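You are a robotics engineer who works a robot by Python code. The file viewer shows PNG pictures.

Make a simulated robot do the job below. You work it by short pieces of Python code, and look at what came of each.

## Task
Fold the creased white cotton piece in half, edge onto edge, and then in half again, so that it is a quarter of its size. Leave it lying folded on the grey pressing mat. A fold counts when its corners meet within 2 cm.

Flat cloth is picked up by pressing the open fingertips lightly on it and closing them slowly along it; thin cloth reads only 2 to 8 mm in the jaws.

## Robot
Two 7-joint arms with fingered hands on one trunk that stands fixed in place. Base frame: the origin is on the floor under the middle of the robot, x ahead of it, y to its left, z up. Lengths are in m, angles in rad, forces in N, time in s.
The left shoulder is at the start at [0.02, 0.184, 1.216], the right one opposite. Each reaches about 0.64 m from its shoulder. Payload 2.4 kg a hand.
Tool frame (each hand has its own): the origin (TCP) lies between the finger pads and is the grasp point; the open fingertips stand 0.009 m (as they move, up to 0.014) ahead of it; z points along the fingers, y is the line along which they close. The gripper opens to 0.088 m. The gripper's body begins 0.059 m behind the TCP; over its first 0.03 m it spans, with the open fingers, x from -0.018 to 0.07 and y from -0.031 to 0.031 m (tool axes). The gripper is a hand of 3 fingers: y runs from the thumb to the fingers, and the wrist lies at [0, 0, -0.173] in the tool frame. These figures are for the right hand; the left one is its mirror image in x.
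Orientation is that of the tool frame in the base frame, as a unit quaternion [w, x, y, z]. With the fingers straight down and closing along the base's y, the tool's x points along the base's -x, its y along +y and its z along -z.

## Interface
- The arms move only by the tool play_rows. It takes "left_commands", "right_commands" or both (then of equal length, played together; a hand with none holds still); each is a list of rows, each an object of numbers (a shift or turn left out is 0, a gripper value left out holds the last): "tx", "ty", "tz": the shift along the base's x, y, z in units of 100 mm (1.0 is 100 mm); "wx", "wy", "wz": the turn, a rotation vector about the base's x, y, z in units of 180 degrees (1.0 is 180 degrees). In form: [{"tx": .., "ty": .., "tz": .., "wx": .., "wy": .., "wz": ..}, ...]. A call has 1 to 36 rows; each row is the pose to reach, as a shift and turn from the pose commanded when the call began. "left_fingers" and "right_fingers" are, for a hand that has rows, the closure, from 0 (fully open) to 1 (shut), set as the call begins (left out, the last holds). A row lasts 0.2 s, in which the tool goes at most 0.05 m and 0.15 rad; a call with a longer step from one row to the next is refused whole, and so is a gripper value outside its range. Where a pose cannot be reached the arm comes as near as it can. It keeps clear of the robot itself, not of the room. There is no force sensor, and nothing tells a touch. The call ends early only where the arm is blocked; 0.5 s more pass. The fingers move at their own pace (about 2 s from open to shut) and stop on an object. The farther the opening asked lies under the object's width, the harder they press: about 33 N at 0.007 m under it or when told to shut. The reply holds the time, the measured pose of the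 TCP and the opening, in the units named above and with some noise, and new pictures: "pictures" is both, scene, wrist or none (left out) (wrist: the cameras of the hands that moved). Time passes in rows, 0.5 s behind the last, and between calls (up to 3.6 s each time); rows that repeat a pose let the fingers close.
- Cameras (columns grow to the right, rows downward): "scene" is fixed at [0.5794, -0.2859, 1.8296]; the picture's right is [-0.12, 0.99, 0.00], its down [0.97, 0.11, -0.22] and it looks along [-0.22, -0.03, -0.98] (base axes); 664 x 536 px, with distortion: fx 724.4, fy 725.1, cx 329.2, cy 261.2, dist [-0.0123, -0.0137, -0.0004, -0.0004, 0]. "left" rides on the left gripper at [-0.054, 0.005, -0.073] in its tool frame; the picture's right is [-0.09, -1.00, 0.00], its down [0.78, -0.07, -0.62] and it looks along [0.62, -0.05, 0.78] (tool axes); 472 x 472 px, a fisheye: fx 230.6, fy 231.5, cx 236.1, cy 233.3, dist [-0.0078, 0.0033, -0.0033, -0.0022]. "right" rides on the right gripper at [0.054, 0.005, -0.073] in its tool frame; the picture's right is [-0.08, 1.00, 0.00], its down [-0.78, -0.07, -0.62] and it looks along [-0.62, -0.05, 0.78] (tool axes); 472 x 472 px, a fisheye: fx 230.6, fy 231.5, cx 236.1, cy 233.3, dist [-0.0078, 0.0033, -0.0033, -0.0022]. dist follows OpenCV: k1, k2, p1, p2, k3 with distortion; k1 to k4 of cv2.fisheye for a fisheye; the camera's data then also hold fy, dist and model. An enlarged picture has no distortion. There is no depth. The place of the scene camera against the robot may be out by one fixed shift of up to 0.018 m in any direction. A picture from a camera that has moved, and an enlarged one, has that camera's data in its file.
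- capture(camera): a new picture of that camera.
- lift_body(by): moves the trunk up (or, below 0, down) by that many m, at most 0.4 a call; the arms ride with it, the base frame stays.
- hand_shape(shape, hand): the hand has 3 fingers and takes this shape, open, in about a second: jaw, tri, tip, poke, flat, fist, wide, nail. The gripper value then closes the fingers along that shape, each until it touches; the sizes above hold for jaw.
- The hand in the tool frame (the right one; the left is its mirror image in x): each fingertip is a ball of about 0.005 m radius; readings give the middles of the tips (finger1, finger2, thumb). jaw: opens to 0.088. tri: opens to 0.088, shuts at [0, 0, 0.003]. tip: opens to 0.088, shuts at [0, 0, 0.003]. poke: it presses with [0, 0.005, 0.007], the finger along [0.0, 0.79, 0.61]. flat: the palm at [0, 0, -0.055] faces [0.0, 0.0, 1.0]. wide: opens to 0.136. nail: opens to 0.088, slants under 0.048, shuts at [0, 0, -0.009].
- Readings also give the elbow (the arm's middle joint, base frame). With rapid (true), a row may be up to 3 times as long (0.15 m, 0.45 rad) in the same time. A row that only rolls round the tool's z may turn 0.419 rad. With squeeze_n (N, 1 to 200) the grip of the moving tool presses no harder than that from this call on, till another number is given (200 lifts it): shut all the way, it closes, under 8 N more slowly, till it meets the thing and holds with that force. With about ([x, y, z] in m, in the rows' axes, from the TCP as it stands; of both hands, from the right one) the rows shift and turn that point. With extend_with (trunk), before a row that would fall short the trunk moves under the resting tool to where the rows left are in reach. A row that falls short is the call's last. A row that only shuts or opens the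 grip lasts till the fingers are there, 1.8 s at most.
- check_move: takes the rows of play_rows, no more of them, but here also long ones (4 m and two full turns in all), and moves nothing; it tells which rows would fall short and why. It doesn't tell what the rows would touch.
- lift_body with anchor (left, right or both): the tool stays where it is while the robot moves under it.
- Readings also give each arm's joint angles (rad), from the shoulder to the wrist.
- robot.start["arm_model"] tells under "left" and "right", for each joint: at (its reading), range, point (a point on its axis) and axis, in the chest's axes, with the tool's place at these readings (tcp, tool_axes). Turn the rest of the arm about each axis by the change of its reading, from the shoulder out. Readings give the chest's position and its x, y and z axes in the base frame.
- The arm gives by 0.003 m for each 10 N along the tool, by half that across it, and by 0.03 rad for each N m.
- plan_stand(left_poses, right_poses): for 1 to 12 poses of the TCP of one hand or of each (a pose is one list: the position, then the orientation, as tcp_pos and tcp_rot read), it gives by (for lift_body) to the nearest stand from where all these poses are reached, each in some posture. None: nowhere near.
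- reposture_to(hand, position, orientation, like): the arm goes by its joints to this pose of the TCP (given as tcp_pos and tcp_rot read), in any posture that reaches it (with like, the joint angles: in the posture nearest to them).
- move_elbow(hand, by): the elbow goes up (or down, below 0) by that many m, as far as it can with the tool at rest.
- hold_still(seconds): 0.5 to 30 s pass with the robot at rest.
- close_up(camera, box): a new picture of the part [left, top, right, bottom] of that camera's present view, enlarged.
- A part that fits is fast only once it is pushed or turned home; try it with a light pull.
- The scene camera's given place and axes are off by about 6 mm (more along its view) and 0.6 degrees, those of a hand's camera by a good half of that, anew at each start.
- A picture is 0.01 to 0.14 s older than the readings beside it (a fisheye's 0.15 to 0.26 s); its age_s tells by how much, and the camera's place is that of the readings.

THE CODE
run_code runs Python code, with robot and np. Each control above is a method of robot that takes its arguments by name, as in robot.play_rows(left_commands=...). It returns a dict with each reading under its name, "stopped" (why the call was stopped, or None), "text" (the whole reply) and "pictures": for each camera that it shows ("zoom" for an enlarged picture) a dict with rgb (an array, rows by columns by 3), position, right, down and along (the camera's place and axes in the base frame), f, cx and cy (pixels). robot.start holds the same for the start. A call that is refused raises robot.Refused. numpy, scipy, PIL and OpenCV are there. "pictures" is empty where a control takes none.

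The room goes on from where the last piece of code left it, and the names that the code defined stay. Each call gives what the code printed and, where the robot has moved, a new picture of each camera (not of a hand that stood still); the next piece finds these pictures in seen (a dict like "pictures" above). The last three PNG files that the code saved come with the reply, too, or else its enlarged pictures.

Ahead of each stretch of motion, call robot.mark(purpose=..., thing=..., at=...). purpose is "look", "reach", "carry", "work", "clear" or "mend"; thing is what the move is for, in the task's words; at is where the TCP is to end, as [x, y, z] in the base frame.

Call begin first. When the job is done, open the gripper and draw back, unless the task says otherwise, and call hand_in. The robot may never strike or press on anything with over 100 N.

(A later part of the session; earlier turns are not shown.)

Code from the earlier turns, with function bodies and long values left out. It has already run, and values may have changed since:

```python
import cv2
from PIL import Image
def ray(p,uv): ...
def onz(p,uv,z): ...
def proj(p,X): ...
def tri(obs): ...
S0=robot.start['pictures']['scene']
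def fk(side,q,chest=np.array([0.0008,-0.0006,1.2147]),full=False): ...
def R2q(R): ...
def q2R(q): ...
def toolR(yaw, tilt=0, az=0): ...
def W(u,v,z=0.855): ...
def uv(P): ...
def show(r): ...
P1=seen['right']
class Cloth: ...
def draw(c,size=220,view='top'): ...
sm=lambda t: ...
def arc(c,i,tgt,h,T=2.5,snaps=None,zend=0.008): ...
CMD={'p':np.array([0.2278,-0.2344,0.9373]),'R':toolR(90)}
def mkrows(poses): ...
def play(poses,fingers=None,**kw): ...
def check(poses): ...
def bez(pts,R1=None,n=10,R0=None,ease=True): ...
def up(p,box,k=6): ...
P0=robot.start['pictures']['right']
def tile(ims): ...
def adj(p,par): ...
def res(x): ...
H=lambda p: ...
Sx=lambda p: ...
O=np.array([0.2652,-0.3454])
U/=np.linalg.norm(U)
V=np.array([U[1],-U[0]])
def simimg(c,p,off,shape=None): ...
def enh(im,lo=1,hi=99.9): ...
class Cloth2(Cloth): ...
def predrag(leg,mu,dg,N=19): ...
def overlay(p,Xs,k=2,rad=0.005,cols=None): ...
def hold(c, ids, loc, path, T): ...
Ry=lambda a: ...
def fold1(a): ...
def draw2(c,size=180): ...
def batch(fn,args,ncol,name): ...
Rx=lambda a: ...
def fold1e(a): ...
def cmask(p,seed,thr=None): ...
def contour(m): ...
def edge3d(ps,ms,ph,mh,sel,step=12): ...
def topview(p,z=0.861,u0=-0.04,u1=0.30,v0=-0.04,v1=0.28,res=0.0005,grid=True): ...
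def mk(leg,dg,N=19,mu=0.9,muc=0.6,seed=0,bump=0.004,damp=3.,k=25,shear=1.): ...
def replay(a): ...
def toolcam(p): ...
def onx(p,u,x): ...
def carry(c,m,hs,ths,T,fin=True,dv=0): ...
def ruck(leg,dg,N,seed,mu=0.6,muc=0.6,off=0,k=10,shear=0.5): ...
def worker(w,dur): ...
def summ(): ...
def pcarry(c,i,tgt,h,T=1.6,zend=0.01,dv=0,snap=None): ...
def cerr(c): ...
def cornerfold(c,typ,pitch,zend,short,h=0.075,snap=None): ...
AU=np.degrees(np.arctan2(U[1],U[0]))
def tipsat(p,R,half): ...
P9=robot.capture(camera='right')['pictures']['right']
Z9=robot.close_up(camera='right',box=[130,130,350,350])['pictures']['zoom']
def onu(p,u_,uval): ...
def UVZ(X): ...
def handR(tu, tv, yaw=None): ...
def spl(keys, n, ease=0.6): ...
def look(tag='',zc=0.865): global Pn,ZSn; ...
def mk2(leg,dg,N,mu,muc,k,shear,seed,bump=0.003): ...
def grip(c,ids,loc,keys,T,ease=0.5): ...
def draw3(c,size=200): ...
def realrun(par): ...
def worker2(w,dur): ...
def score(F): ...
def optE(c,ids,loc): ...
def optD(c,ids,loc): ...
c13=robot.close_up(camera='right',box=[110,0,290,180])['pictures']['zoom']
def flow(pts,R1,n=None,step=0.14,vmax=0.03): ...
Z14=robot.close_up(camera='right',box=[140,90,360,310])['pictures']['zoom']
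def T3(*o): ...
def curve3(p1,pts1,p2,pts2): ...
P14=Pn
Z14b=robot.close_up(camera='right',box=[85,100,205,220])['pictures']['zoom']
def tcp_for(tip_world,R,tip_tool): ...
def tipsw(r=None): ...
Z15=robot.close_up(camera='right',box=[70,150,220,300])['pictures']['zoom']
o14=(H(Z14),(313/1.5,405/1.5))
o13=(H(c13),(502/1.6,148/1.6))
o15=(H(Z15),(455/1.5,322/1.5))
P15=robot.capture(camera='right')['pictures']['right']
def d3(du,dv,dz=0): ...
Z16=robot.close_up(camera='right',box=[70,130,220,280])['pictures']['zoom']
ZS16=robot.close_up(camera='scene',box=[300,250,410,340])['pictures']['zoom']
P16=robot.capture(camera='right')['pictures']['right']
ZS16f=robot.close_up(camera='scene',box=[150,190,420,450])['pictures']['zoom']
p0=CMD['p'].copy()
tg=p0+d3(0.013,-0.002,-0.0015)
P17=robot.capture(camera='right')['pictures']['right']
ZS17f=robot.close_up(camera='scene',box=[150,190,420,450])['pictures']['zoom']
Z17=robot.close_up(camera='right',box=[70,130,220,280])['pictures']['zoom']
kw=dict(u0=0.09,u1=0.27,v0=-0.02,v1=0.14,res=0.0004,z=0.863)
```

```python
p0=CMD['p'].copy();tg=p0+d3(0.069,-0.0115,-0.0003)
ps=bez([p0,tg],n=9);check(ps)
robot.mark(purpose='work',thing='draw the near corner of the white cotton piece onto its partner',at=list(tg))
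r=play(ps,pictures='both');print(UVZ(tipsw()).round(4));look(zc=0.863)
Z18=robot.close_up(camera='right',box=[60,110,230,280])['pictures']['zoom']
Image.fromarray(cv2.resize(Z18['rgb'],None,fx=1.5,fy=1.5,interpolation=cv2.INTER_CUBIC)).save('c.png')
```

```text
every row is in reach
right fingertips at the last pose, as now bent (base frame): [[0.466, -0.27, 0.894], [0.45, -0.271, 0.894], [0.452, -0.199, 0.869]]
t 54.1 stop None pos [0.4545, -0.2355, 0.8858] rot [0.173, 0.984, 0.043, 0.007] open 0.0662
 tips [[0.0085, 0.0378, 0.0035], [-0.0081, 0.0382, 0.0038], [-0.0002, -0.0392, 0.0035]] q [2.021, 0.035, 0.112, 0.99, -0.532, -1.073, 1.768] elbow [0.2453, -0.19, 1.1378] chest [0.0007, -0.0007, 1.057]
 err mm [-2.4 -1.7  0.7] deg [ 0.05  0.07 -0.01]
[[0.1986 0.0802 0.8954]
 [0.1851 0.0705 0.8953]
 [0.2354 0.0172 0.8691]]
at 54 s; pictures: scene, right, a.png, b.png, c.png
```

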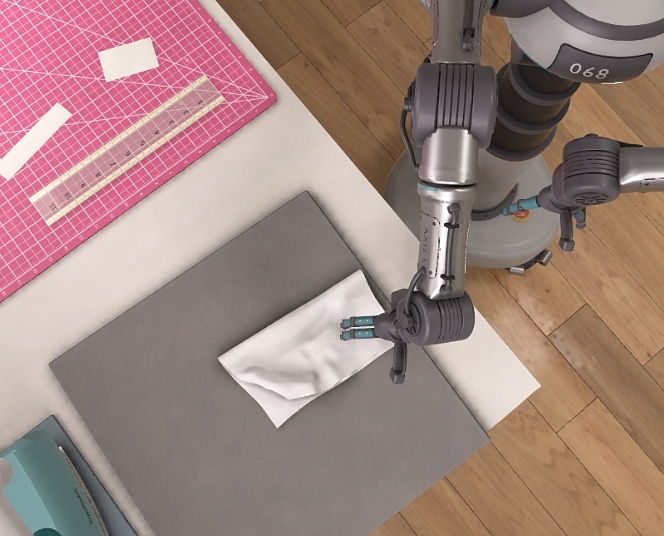

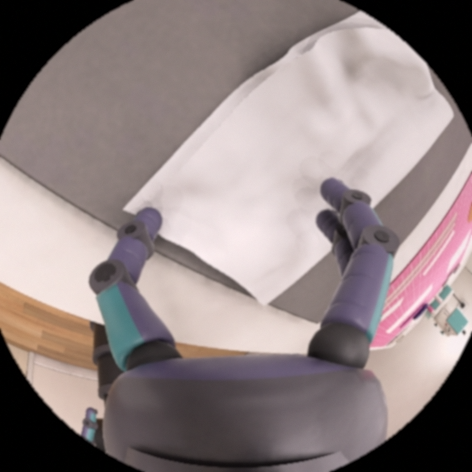

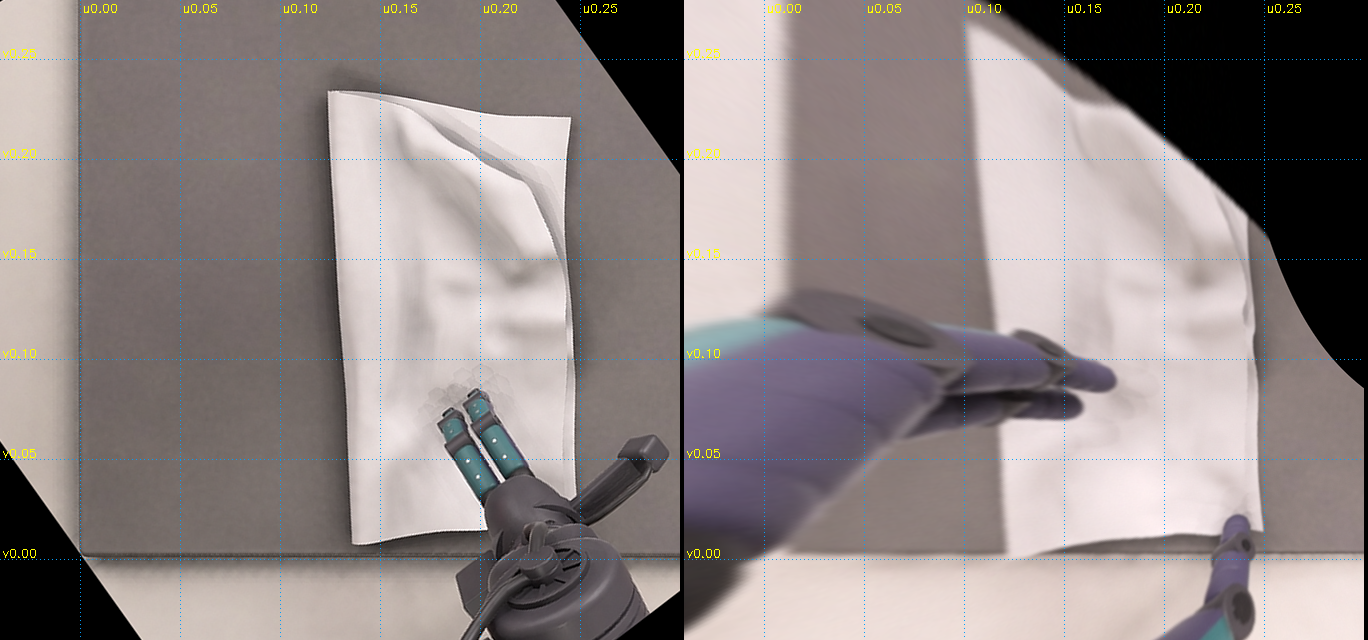

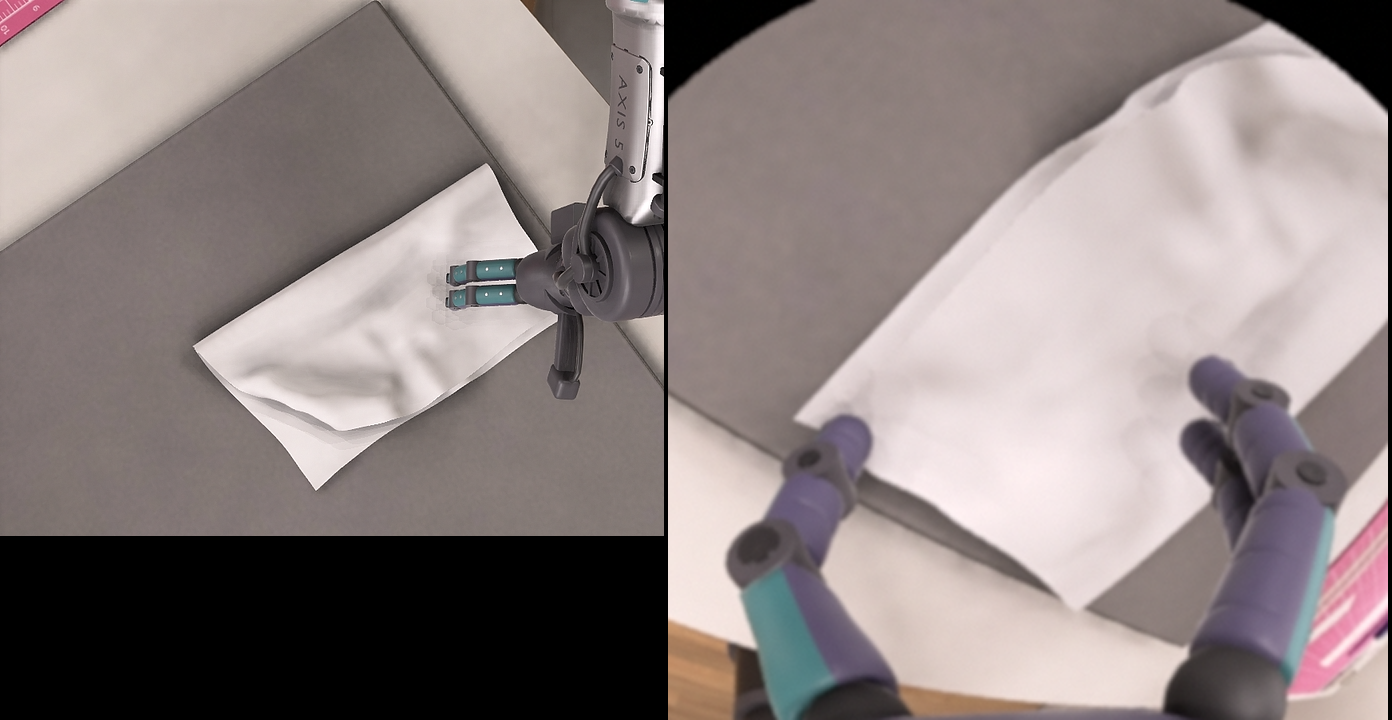

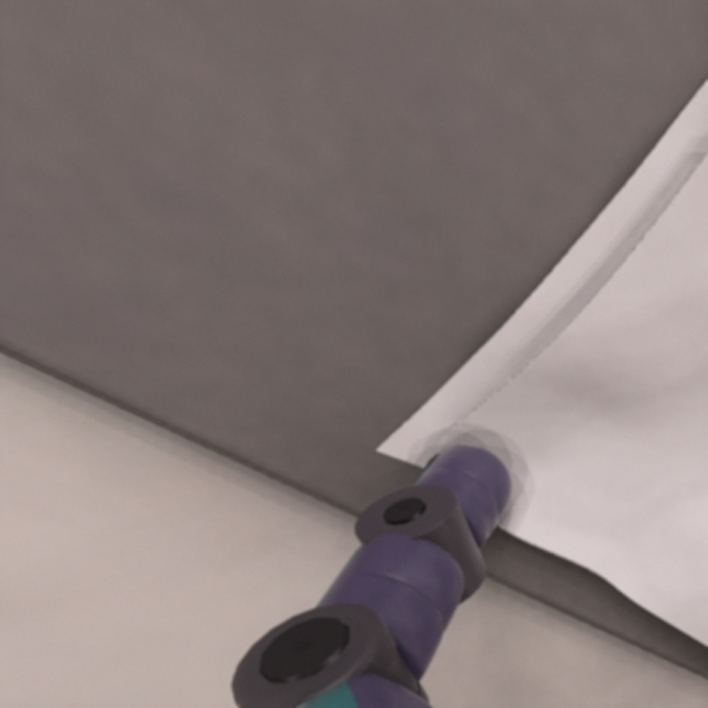

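```python
P18=Pn;ZS18=ZSn
def onv(p,u_,vval):
    d=ray(p,u_);n=np.r_[V,0];t=(vval+O@V-p['position']@n)/(d@n);return p['position']+d*t[:,None]
print(UVZ(H(P14)['position']),UVZ(H(P9)['position']))
# mat's side seen from outside, from the view over the table (u<0)
Image.fromarray(tile([cv2.resize(Z9['rgb'][0:236,90:250],None,fx=3,fy=3,interpolation=cv2.INTER_CUBIC),cv2.resize(Z14b['rgb'][160:400,0:240],None,fx=3,fy=3,interpolation=cv2.INTER_CUBIC)])).save('a.png')
g=Z9['rgb'].astype(float).mean(2)
for y in(20,110):
    xs=np.arange(115,185,2);X=UVZ(onu(H(Z9),np.c_[xs,np.full(len(xs),y)],-0.002));print(y,[(int(x),int(g[y-2:y+3,x].mean()),round(z_*1000,1)) for x,z_ in zip(xs,X[:,2].tolist())])
print('table corner',T3((Sx(S0),(541,385)),(H(P1),(389,312))))
print('pink corner',T3((Sx(S0),(277,101)),(H(P14),(294,311))),T3((Sx(S0),(277,101)),(H(P0),(110,71))))
```

```text
[[0.25653211 0.00398199 0.94969615]] [[-0.05269353  0.07982874  0.94425092]]
20 [(115, 96, 843.7), (117, 88, 844.7), (119, 81, 845.8), (121, 77, 846.8), (123, 72, 847.8), (125, 66, 848.7), (127, 62, 849.7), (129, 57, 850.7), (131, 46, 851.6), (133, 47, 852.5), (135, 56, 853.4), (137, 58, 854.3), (139, 60, 855.2), (141, 62, 856.1), (143, 63, 857.0), (145, 67, 857.8), (147, 71, 858.7), (149, 71, 859.5), (151, 71, 860.3), (153, 75, 861.2), (155, 80, 862.0), (157, 86, 862.8), (159, 88, 863.5), (161, 91, 864.3), (163, 93, 865.1), (165, 94, 865.8), (167, 95, 866.6), (169, 97, 867.3), (171, 98, 868.1), (173, 98, 868.8), (175, 98, 869.5), (177, 98, 870.2), (179, 96, 870.9), (181, 94, 871.6), (183, 87, 872.3)]
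110 [(115, 143, 829.4), (117, 142, 830.8), (119, 138, 832.2), (121, 136, 833.6), (123, 135, 835.0), (125, 133, 836.3), (127, 130, 837.6), (129, 126, 838.9), (131, 120, 840.2), (133, 115, 841.4), (135, 107, 842.6), (137, 97, 843.8), (139, 91, 845.0), (141, 87, 846.2), (143, 82, 847.3), (145, 77, 848.5), (147, 68, 849.6), (149, 59, 850.7), (151, 51, 851.7), (153, 58, 852.8), (155, 64, 853.8), (157, 65, 854.9), (159, 66, 855.9), (161, 68, 856.9), (163, 71, 857.8), (165, 74, 858.8), (167, 75, 859.8), (169, 80, 860.7), (171, 86, 861.6), (173, 92, 862.5), (175, 89, 863.4), (177, 90, 864.3), (179, 88, 865.2), (181, 85, 866.1), (183, 82, 866.9)]
table corner ([0.4056, -0.1012, 0.8471], [0.7, 0.7])
pink corner ([-0.1402, -0.0463, 0.8491], [2.6, 2.6]) ([-0.1467, -0.0465, 0.8369], [1.1, 1.1])
at 54 s; pictures: a.png
```

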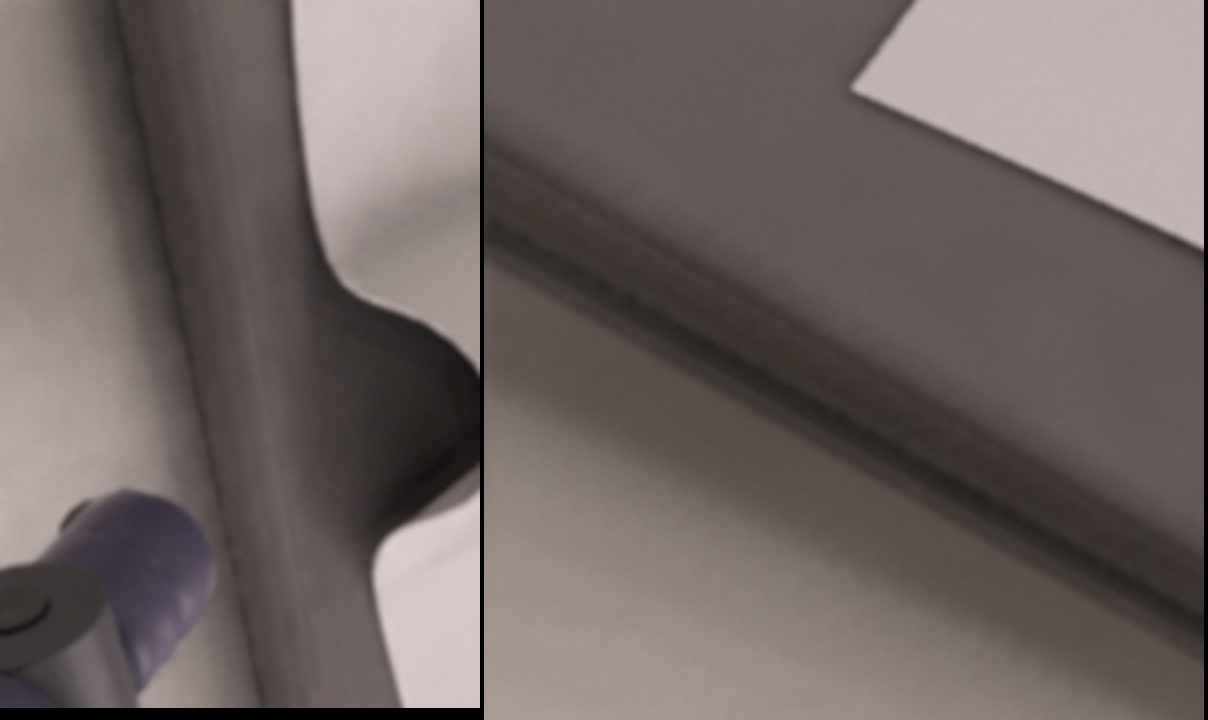

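```python
p0=CMD['p'].copy();R0=CMD['R']
ps=[(p0+d3(*d),R0) for d in((.003,0,.0007),(.008,0,.0007),(.0105,0,.0008),(.0105,0,.006),(.008,.002,.018))]
robot.mark(purpose='work',thing='draw the near corner of the white cotton piece onto its partner',at=list(ps[2][0]))
r=play(ps,pictures='wrist')
Z19=robot.close_up(camera='right',box=[60,110,230,280])['pictures']['zoom']
Rg=toolR(AU-180,6,AU);tg=W(0.142,0.100,0.900)
ps=flow([CMD['p'],W(0.18,0.08,0.915),tg],Rg);print(len(ps));rr=check(ps)
robot.mark(purpose='reach',thing='crease of the folded white cotton piece',at=list(tg))
r=play(ps,fingers=0.68,pictures='both');print(UVZ(tipsw()).round(4));look(zc=0.863)
Image.fromarray(Z19['rgb']).save('c.png')
```

```text
t 55.6 stop None pos [0.4624, -0.2309, 0.9035] rot [0.173, 0.984, 0.043, 0.007] open 0.067
 tips [[0.0085, 0.0378, 0.0035], [-0.0081, 0.0382, 0.0038], [-0.0002, -0.0392, 0.0035]] q [2.023, 0.024, 0.12, 0.906, -0.513, -1.152, 1.737] elbow [0.2444, -0.1907, 1.1411] chest [0.0009, -0.0006, 1.057]
 err mm [-1.7 -1.   0.4] deg [ 0.05  0.07 -0.01]
10
every row is in reach
right fingertips at the last pose, as now bent (base frame): [[0.413, -0.355, 0.892], [0.403, -0.343, 0.892], [0.465, -0.298, 0.901]]
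t 58.0 stop None pos [0.4362, -0.3245, 0.8987] rot [-0.048, 0.913, -0.405, 0.019] open 0.0277
 tips [[0.008, 0.0195, 0.0041], [-0.0087, 0.0192, 0.0026], [-0.0001, -0.0202, 0.0028]] q [2.108, 0.456, 0.101, 0.976, -0.255, -1.068, 2.171] elbow [0.2191, -0.2847, 1.1435] chest [0.0008, -0.0008, 1.0567]
 err mm [-1.4 -0.4 -1.3] deg [ 0.12  0.23 -0.04]
[[0.1217 0.1074 0.8926]
 [0.1219 0.0907 0.8942]
 [0.1611 0.0993 0.898 ]]
at 58 s; pictures: scene, right, a.png, b.png, c.png
```

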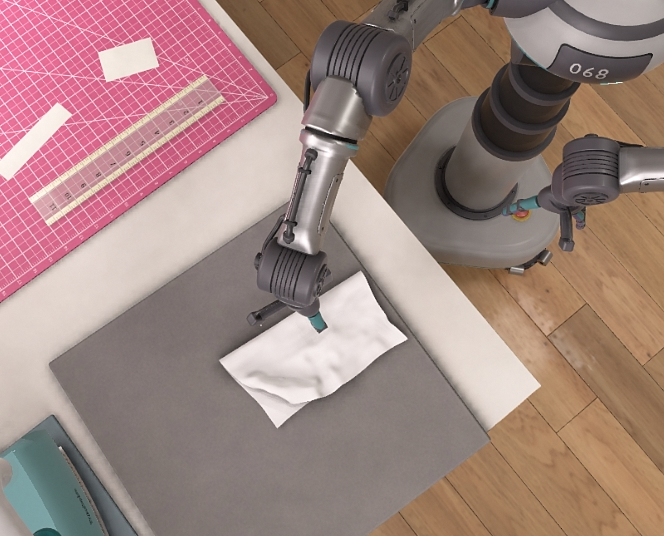

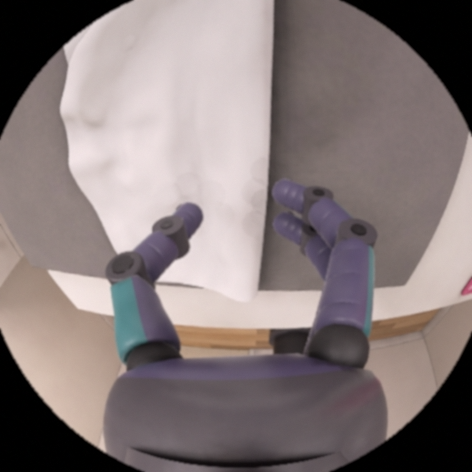

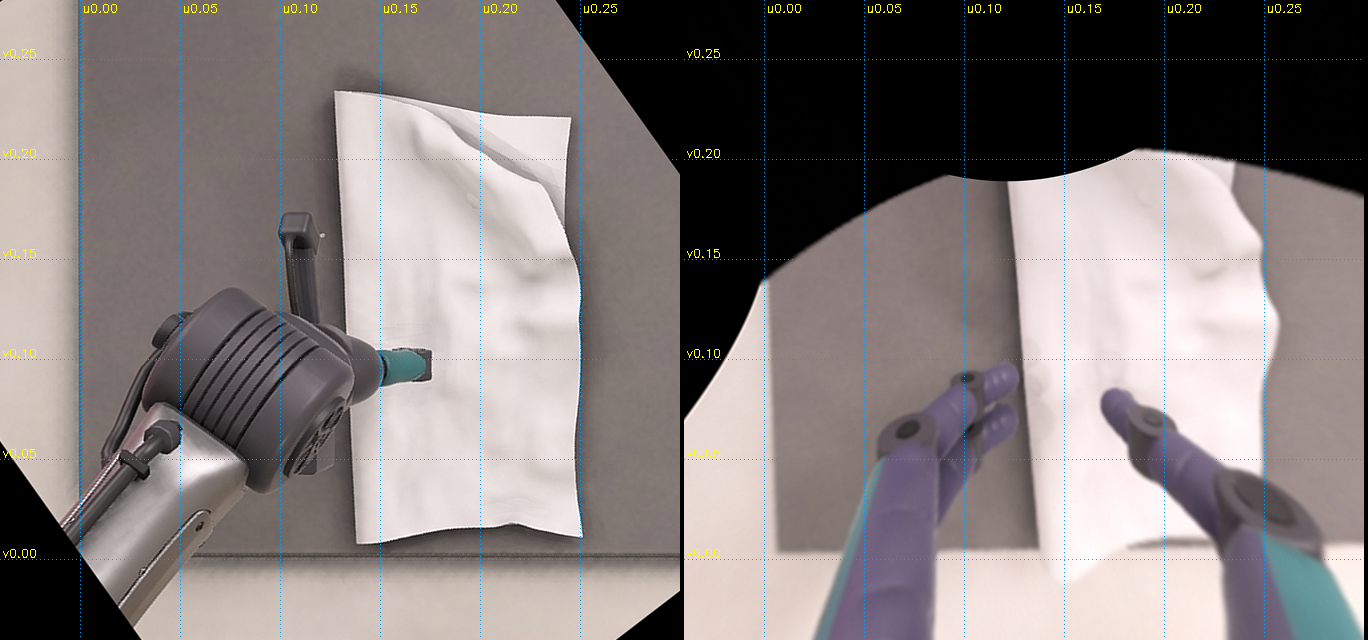

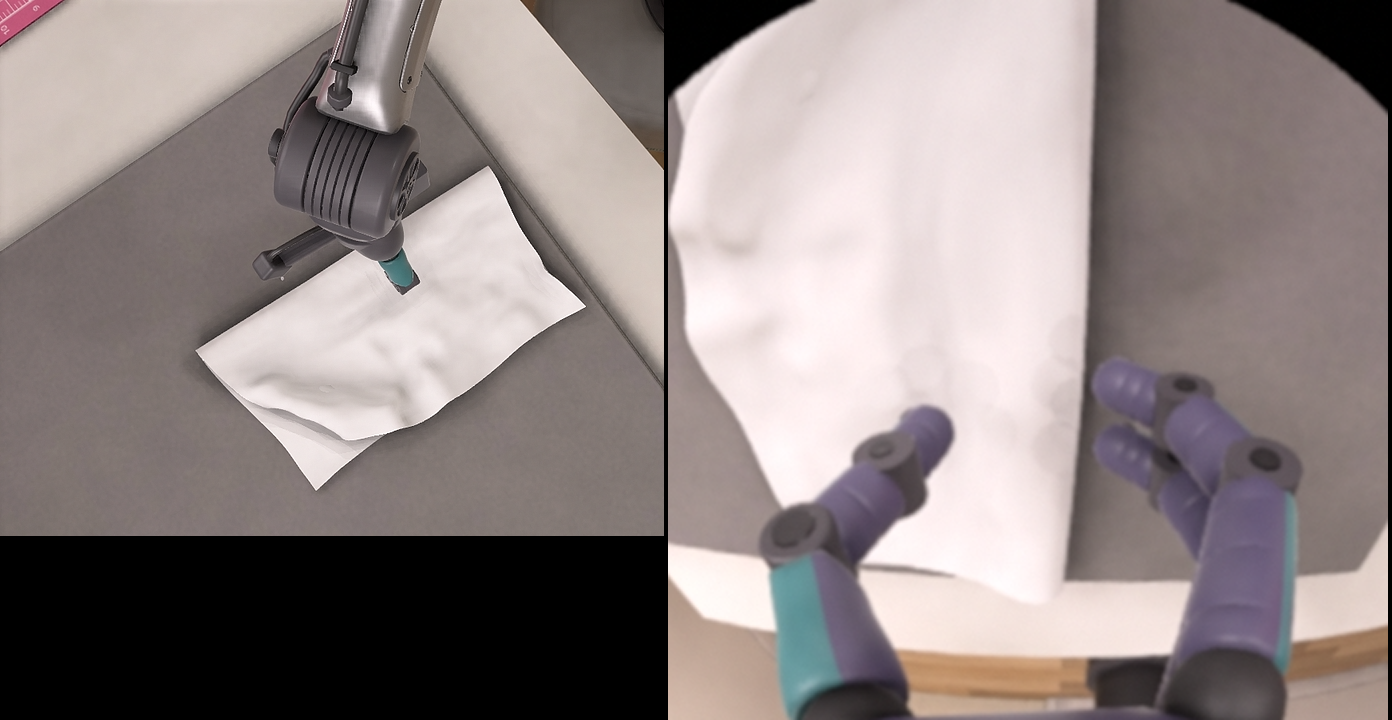

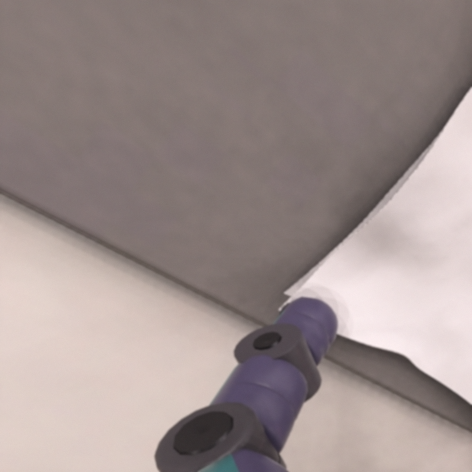

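```python
ZS20=ZSn;P20=Pn
p0=CMD['p'].copy();R0=CMD['R'];tg=p0+d3(0,0,-0.0267)
robot.mark(purpose='reach',thing='crease of the folded white cotton piece',at=list(tg))
r=play(bez([p0,tg],n=4),pictures='wrist');print(UVZ(tipsw()).round(4))
Za=robot.close_up(camera='right',box=[130,110,350,330])['pictures']['zoom']
t2=tg+d3(-0.005,0,0.0008)
robot.mark(purpose='work',thing='pinch the crease of the white cotton piece',at=list(t2))
r=play(bez([tg,t2],n=4),fingers=1.0,squeeze_n=10,pictures='both');print(UVZ(tipsw()).round(4))
Zb=robot.close_up(camera='right',box=[130,110,350,330])['pictures']['zoom'];look(zc=0.863)
Image.fromarray(tile([Za['rgb'],Zb['rgb']])).save('b.png')
```

```text
t 59.0 stop None pos [0.436, -0.3234, 0.8732] rot [-0.047, 0.913, -0.405, 0.019] open 0.0277
 tips [[0.008, 0.0195, 0.0041], [-0.0087, 0.0192, 0.0026], [-0.0001, -0.0202, 0.0028]] q [2.044, 0.459, 0.106, 0.977, -0.246, -1.007, 2.161] elbow [0.2244, -0.2866, 1.1319] chest [0.0007, -0.0007, 1.0567]
 err mm [-1.6  0.7 -0.1] deg [ 0.01  0.27 -0.04]
[[0.1223 0.1064 0.8671]
 [0.1225 0.0897 0.8687]
 [0.1617 0.0984 0.8725]]
t 60.2 stop None pos [0.4325, -0.3267, 0.8729] rot [-0.047, 0.913, -0.405, 0.019] open 0.0
 tips [[0.0078, 0.0061, 0.004], [-0.0074, 0.0058, 0.0037], [0.0002, -0.0046, 0.0037]] q [2.059, 0.471, 0.096, 1.004, -0.251, -0.993, 2.155] elbow [0.22, -0.2919, 1.1312] chest [0.0008, -0.0007, 1.0567]
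 err mm [-1.4  0.7 -1.2] deg [ 0.01  0.27 -0.04]
[[0.1308 0.1063 0.8683]
 [0.1311 0.0911 0.8687]
 [0.1414 0.0987 0.8697]]
at 61 s; pictures: scene, right, a.png, b.png
```

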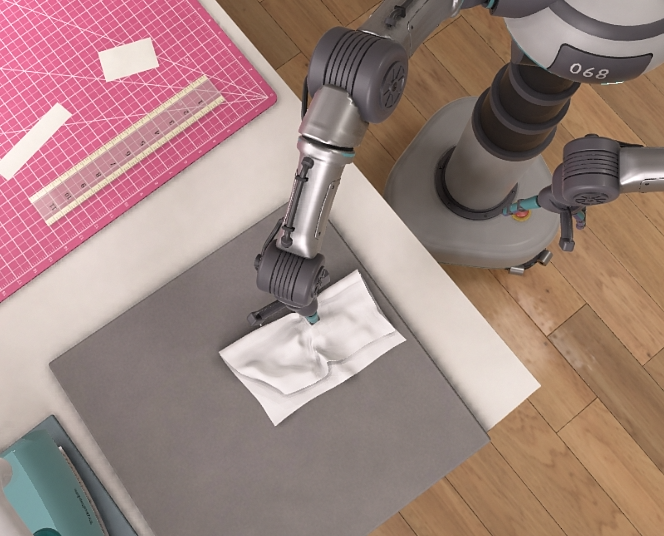

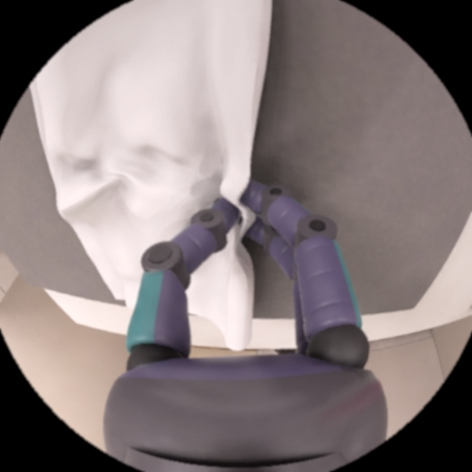

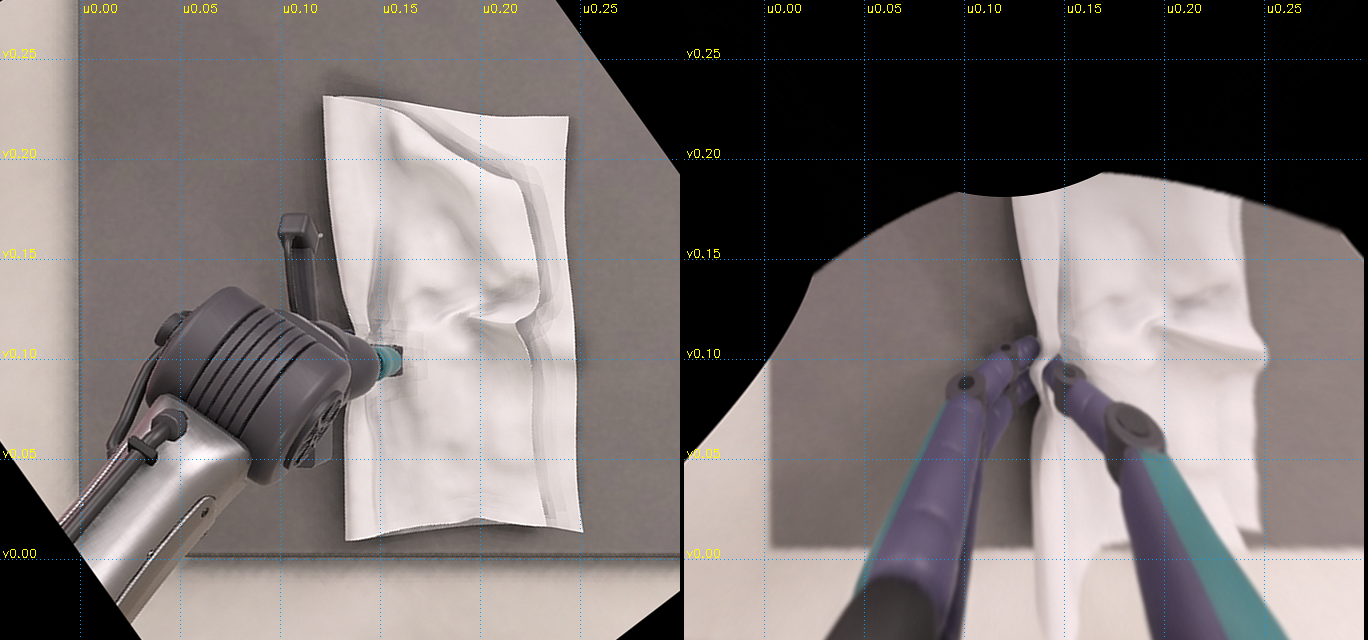

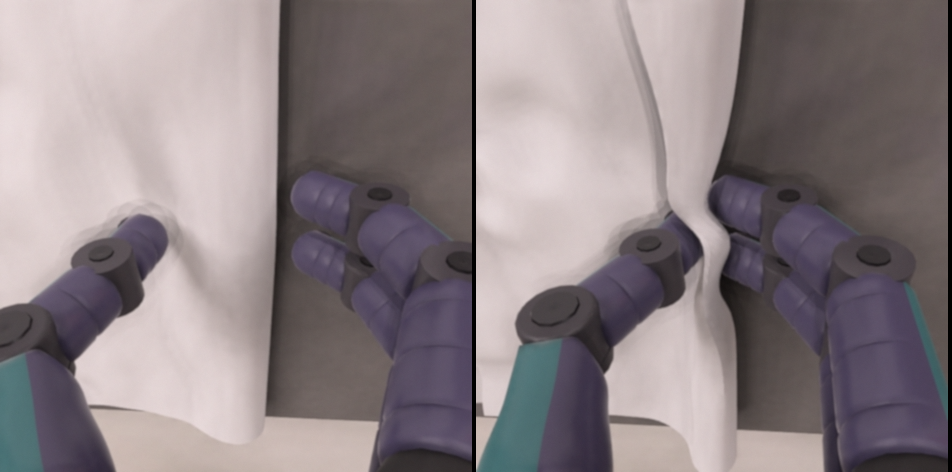

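```python
p0=CMD['p'].copy();tg=p0+d3(-0.095,-0.024,0.003)
ps=bez([p0,p0+d3(-0.02,-0.006,0.005),tg],n=9);check(ps)
robot.mark(purpose='carry',thing='folded white cotton piece, nearer on the mat',at=list(tg))
r=play(ps,pictures='both');look(zc=0.862)
```

```text
every row is in reach
right fingertips at the last pose, as now bent (base frame): [[0.348, -0.382, 0.871], [0.338, -0.37, 0.871], [0.348, -0.371, 0.873]]
t 63.2 stop None pos [0.3452, -0.3737, 0.8765] rot [-0.047, 0.913, -0.405, 0.019] open 0.0
 tips [[0.0079, 0.0038, 0.0054], [-0.0078, 0.0039, 0.0049], [-0.0003, -0.003, 0.0042]] q [2.438, 0.672, -0.145, 1.506, -0.412, -0.784, 2.117] elbow [0.1589, -0.3377, 1.1787] chest [0.0009, -0.0007, 1.0566]
 err mm [-2.2 -0.2 -0.6] deg [ 0.01  0.27 -0.04]
at 63 s; pictures: scene, right, a.png, b.png
```

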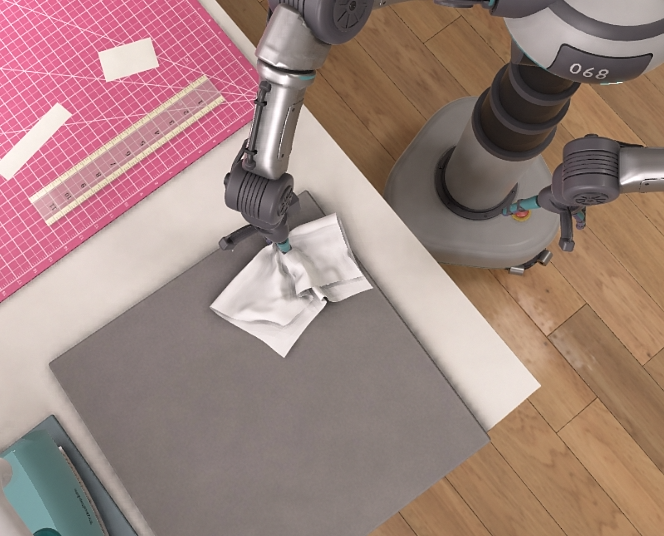

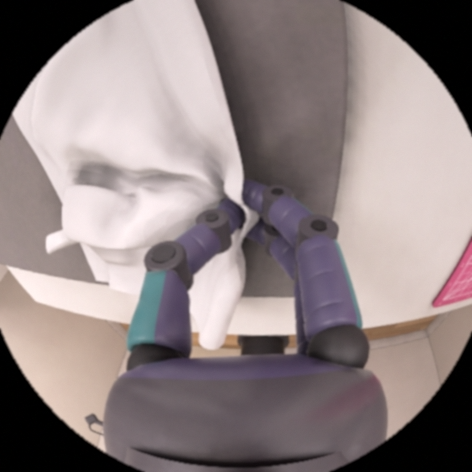

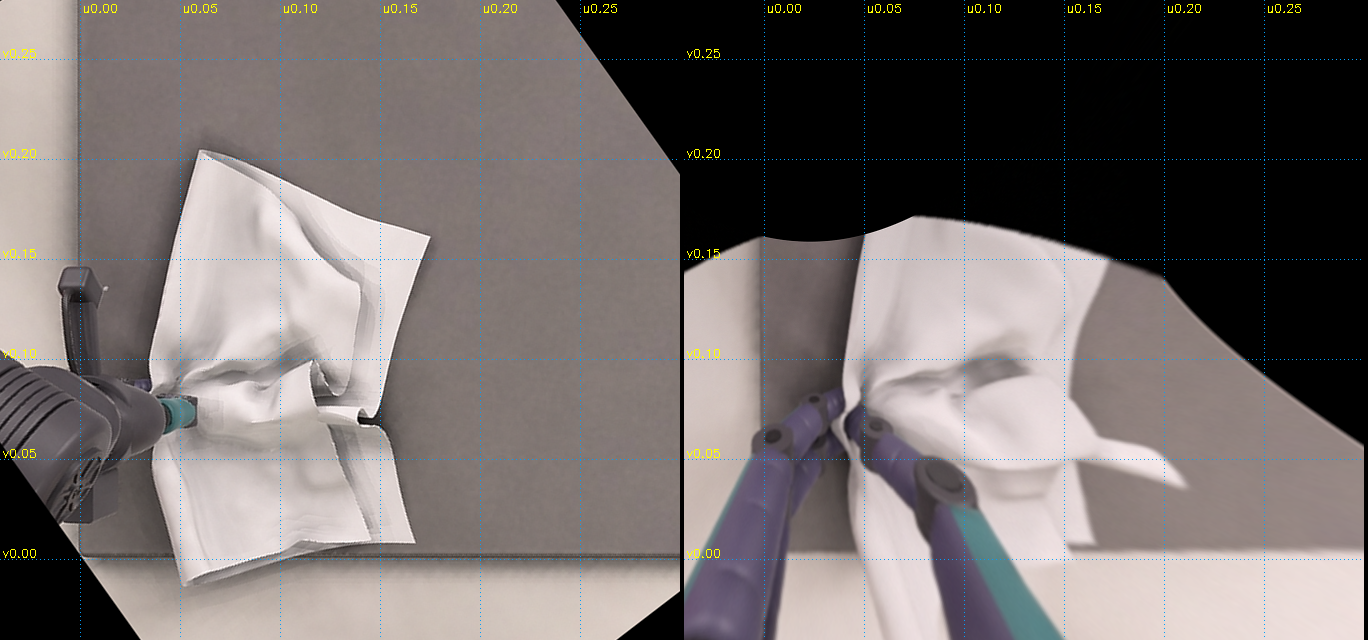

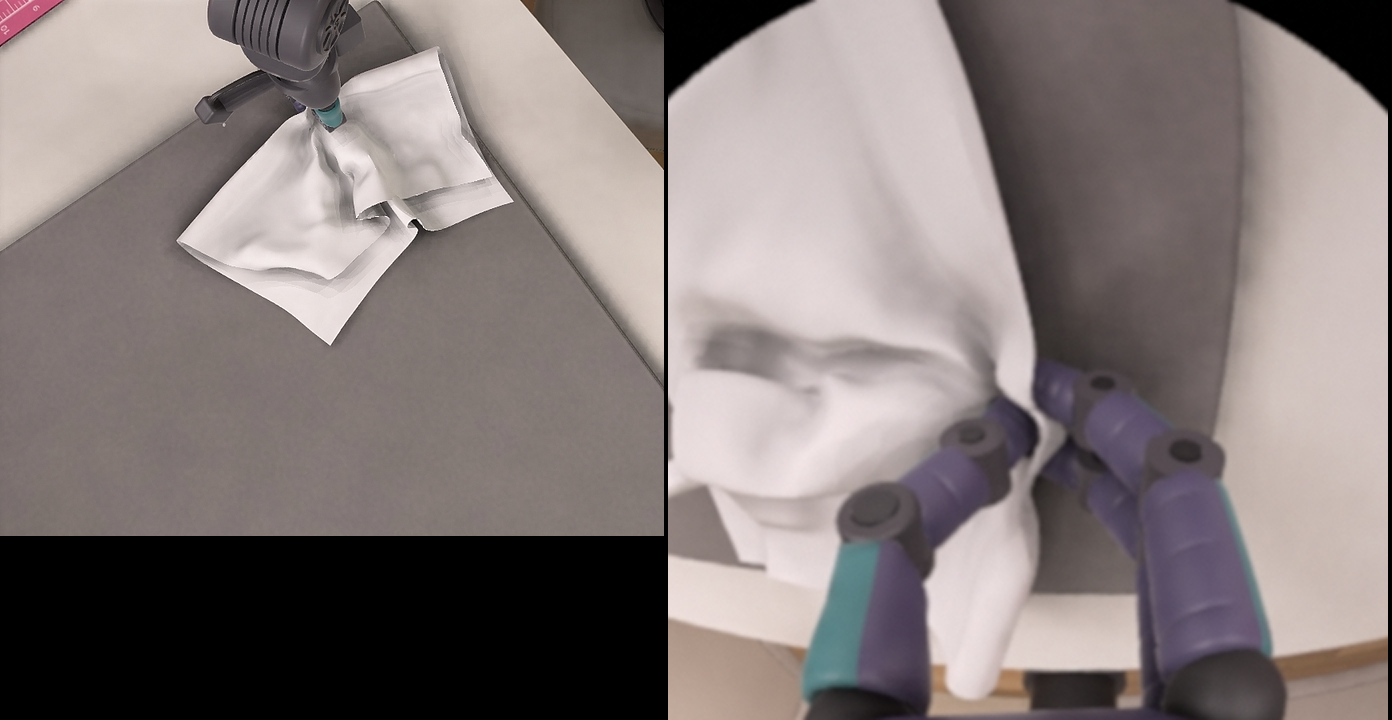

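```python
ZS21=ZSn
p0=CMD['p'].copy();tg=p0+d3(0.02,0,-0.002)
robot.mark(purpose='mend',thing='straighten the folded white cotton piece',at=list(tg))
r=play(bez([p0,tg],n=4),pictures='both');look(zc=0.862)
```

```text
t 64.4 stop None pos [0.3602, -0.3605, 0.8734] rot [-0.047, 0.913, -0.405, 0.019] open 0.0
 tips [[0.0079, 0.0038, 0.0054], [-0.0078, 0.0039, 0.0049], [-0.0003, -0.003, 0.0042]] q [2.374, 0.628, -0.093, 1.464, -0.382, -0.791, 2.142] elbow [0.1718, -0.3251, 1.1779] chest [0.0008, -0.0007, 1.0566]
 err mm [-2.  -0.5 -1.7] deg [ 0.01  0.27 -0.04]
at 64 s; pictures: scene, right, a.png, b.png
```

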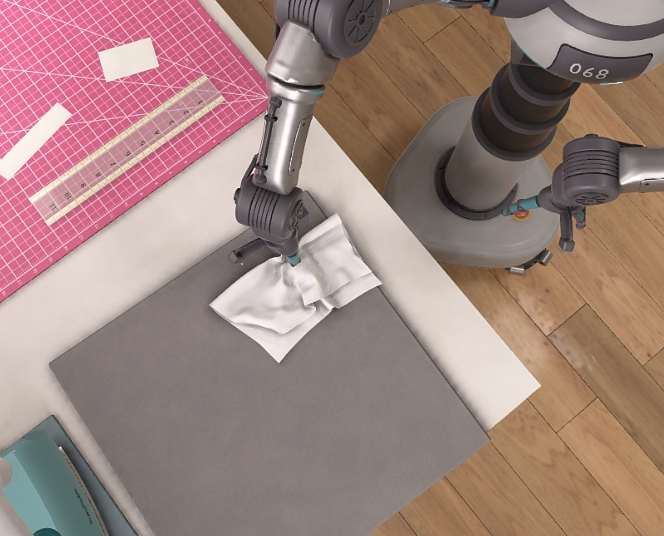

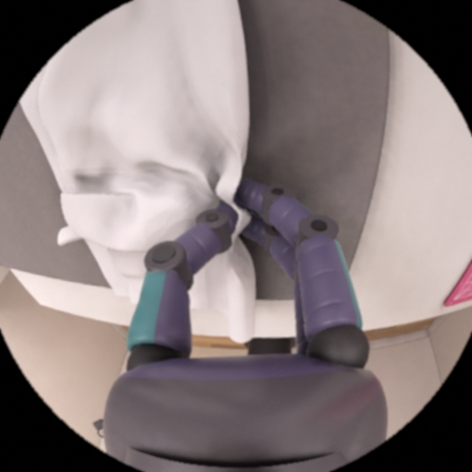

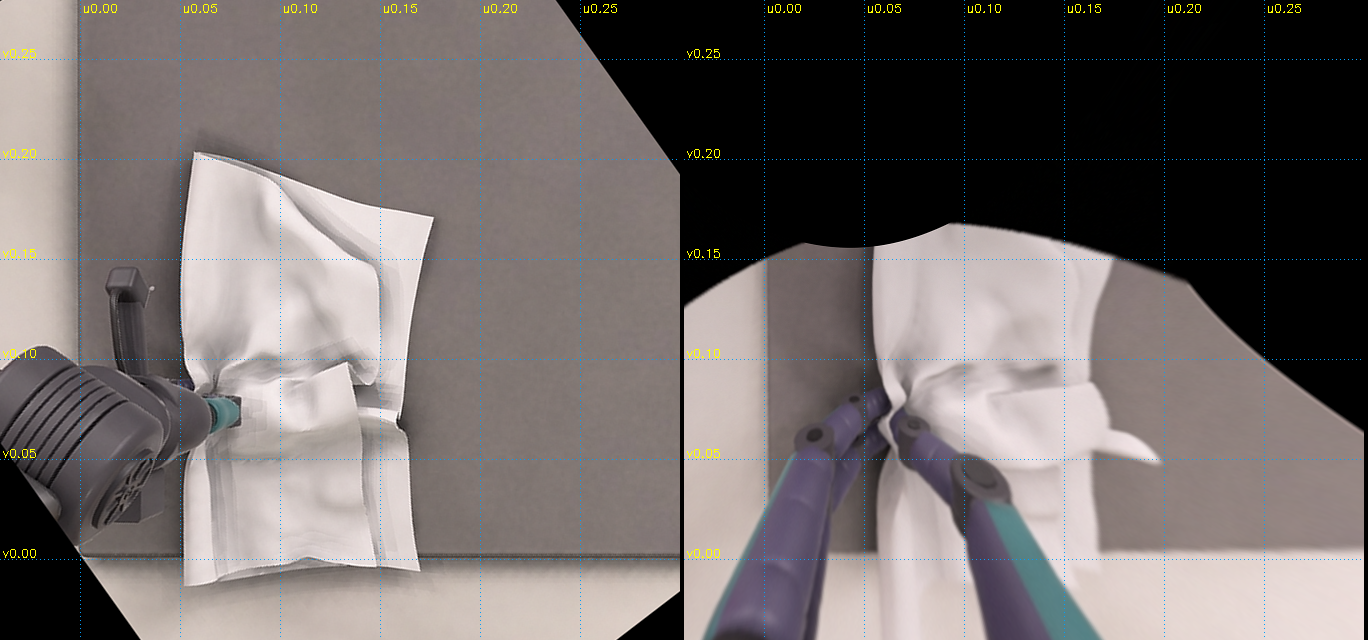

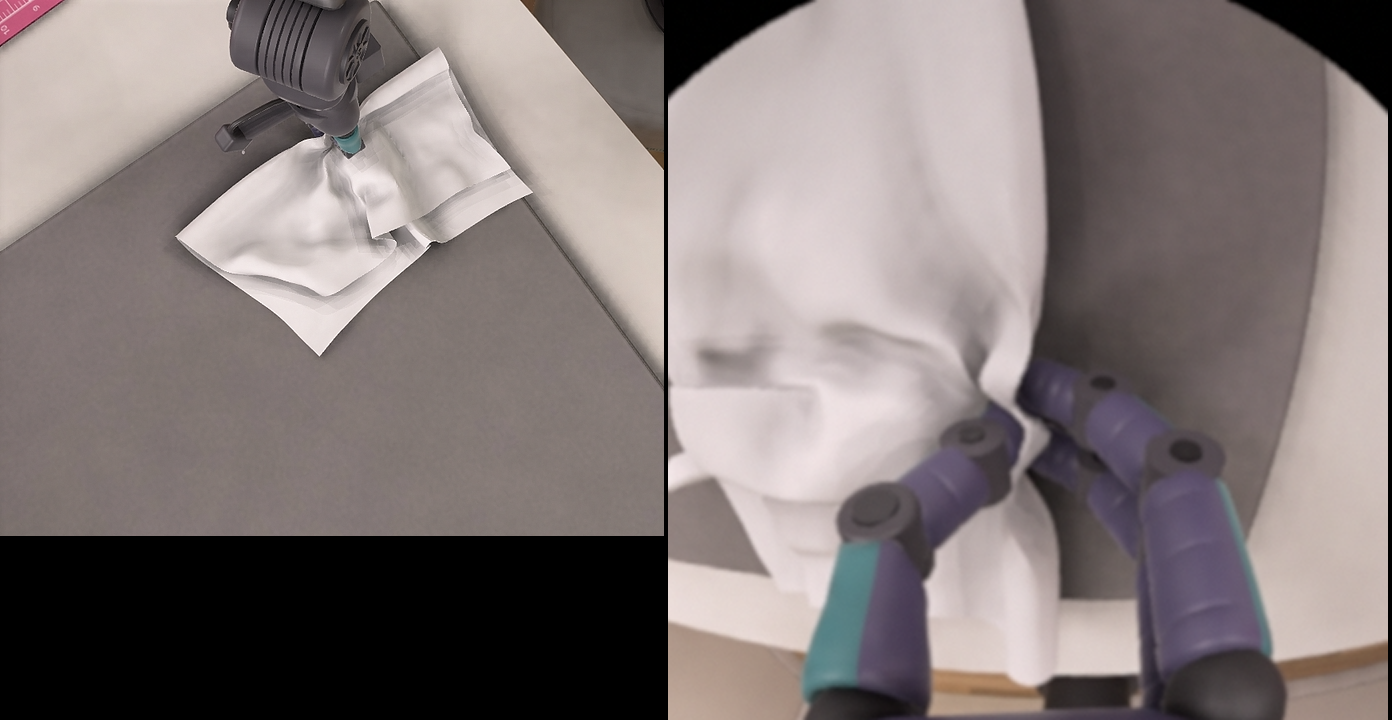

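```python
p0=CMD['p'].copy();R0=CMD['R'];tg=p0+d3(0.007,-0.007,0.0005)
robot.mark(purpose='mend',thing='straighten the folded white cotton piece',at=list(tg))
r=play(bez([p0,tg],n=3),pictures='none')
t2=tg+d3(-0.004,0.012,0.05)
ps=[(tg+d3(-0.002,0,0.001),R0),(tg+d3(-0.004,0,0.003),R0)]+bez([tg+d3(-0.004,0,0.003),tg+d3(-0.004,0,0.04),t2],n=5)
robot.mark(purpose='clear',thing='white cotton piece',at=list(t2))
r=play(ps,fingers=0.62,squeeze_n=200,pictures='both');look(zc=0.862)
```

```text
t 65.2 stop None pos [0.3601, -0.3507, 0.8735] rot [-0.047, 0.913, -0.405, 0.019] open 0.0
 tips [[0.0079, 0.0038, 0.0054], [-0.0078, 0.0039, 0.0049], [-0.0003, -0.003, 0.0042]] q [2.379, 0.604, -0.091, 1.496, -0.374, -0.768, 2.164] elbow [0.1753, -0.3209, 1.1816] chest [0.0008, -0.0007, 1.0566]
 err mm [-2.6 -0.5 -2.1] deg [ 0.01  0.27 -0.04]
t 67.0 stop None pos [0.3647, -0.3611, 0.9243] rot [-0.047, 0.913, -0.405, 0.019] open 0.0327
 tips [[0.0089, 0.0216, 0.0037], [-0.0073, 0.0219, 0.0025], [-0.0007, -0.0234, 0.0026]] q [2.484, 0.586, -0.113, 1.407, -0.346, -0.948, 2.126] elbow [0.161, -0.3196, 1.197] chest [0.0008, -0.0008, 1.0566]
 err mm [-3.1  0.6 -1.3] deg [ 0.01  0.27 -0.04]
at 67 s; pictures: scene, right, a.png, b.png
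```

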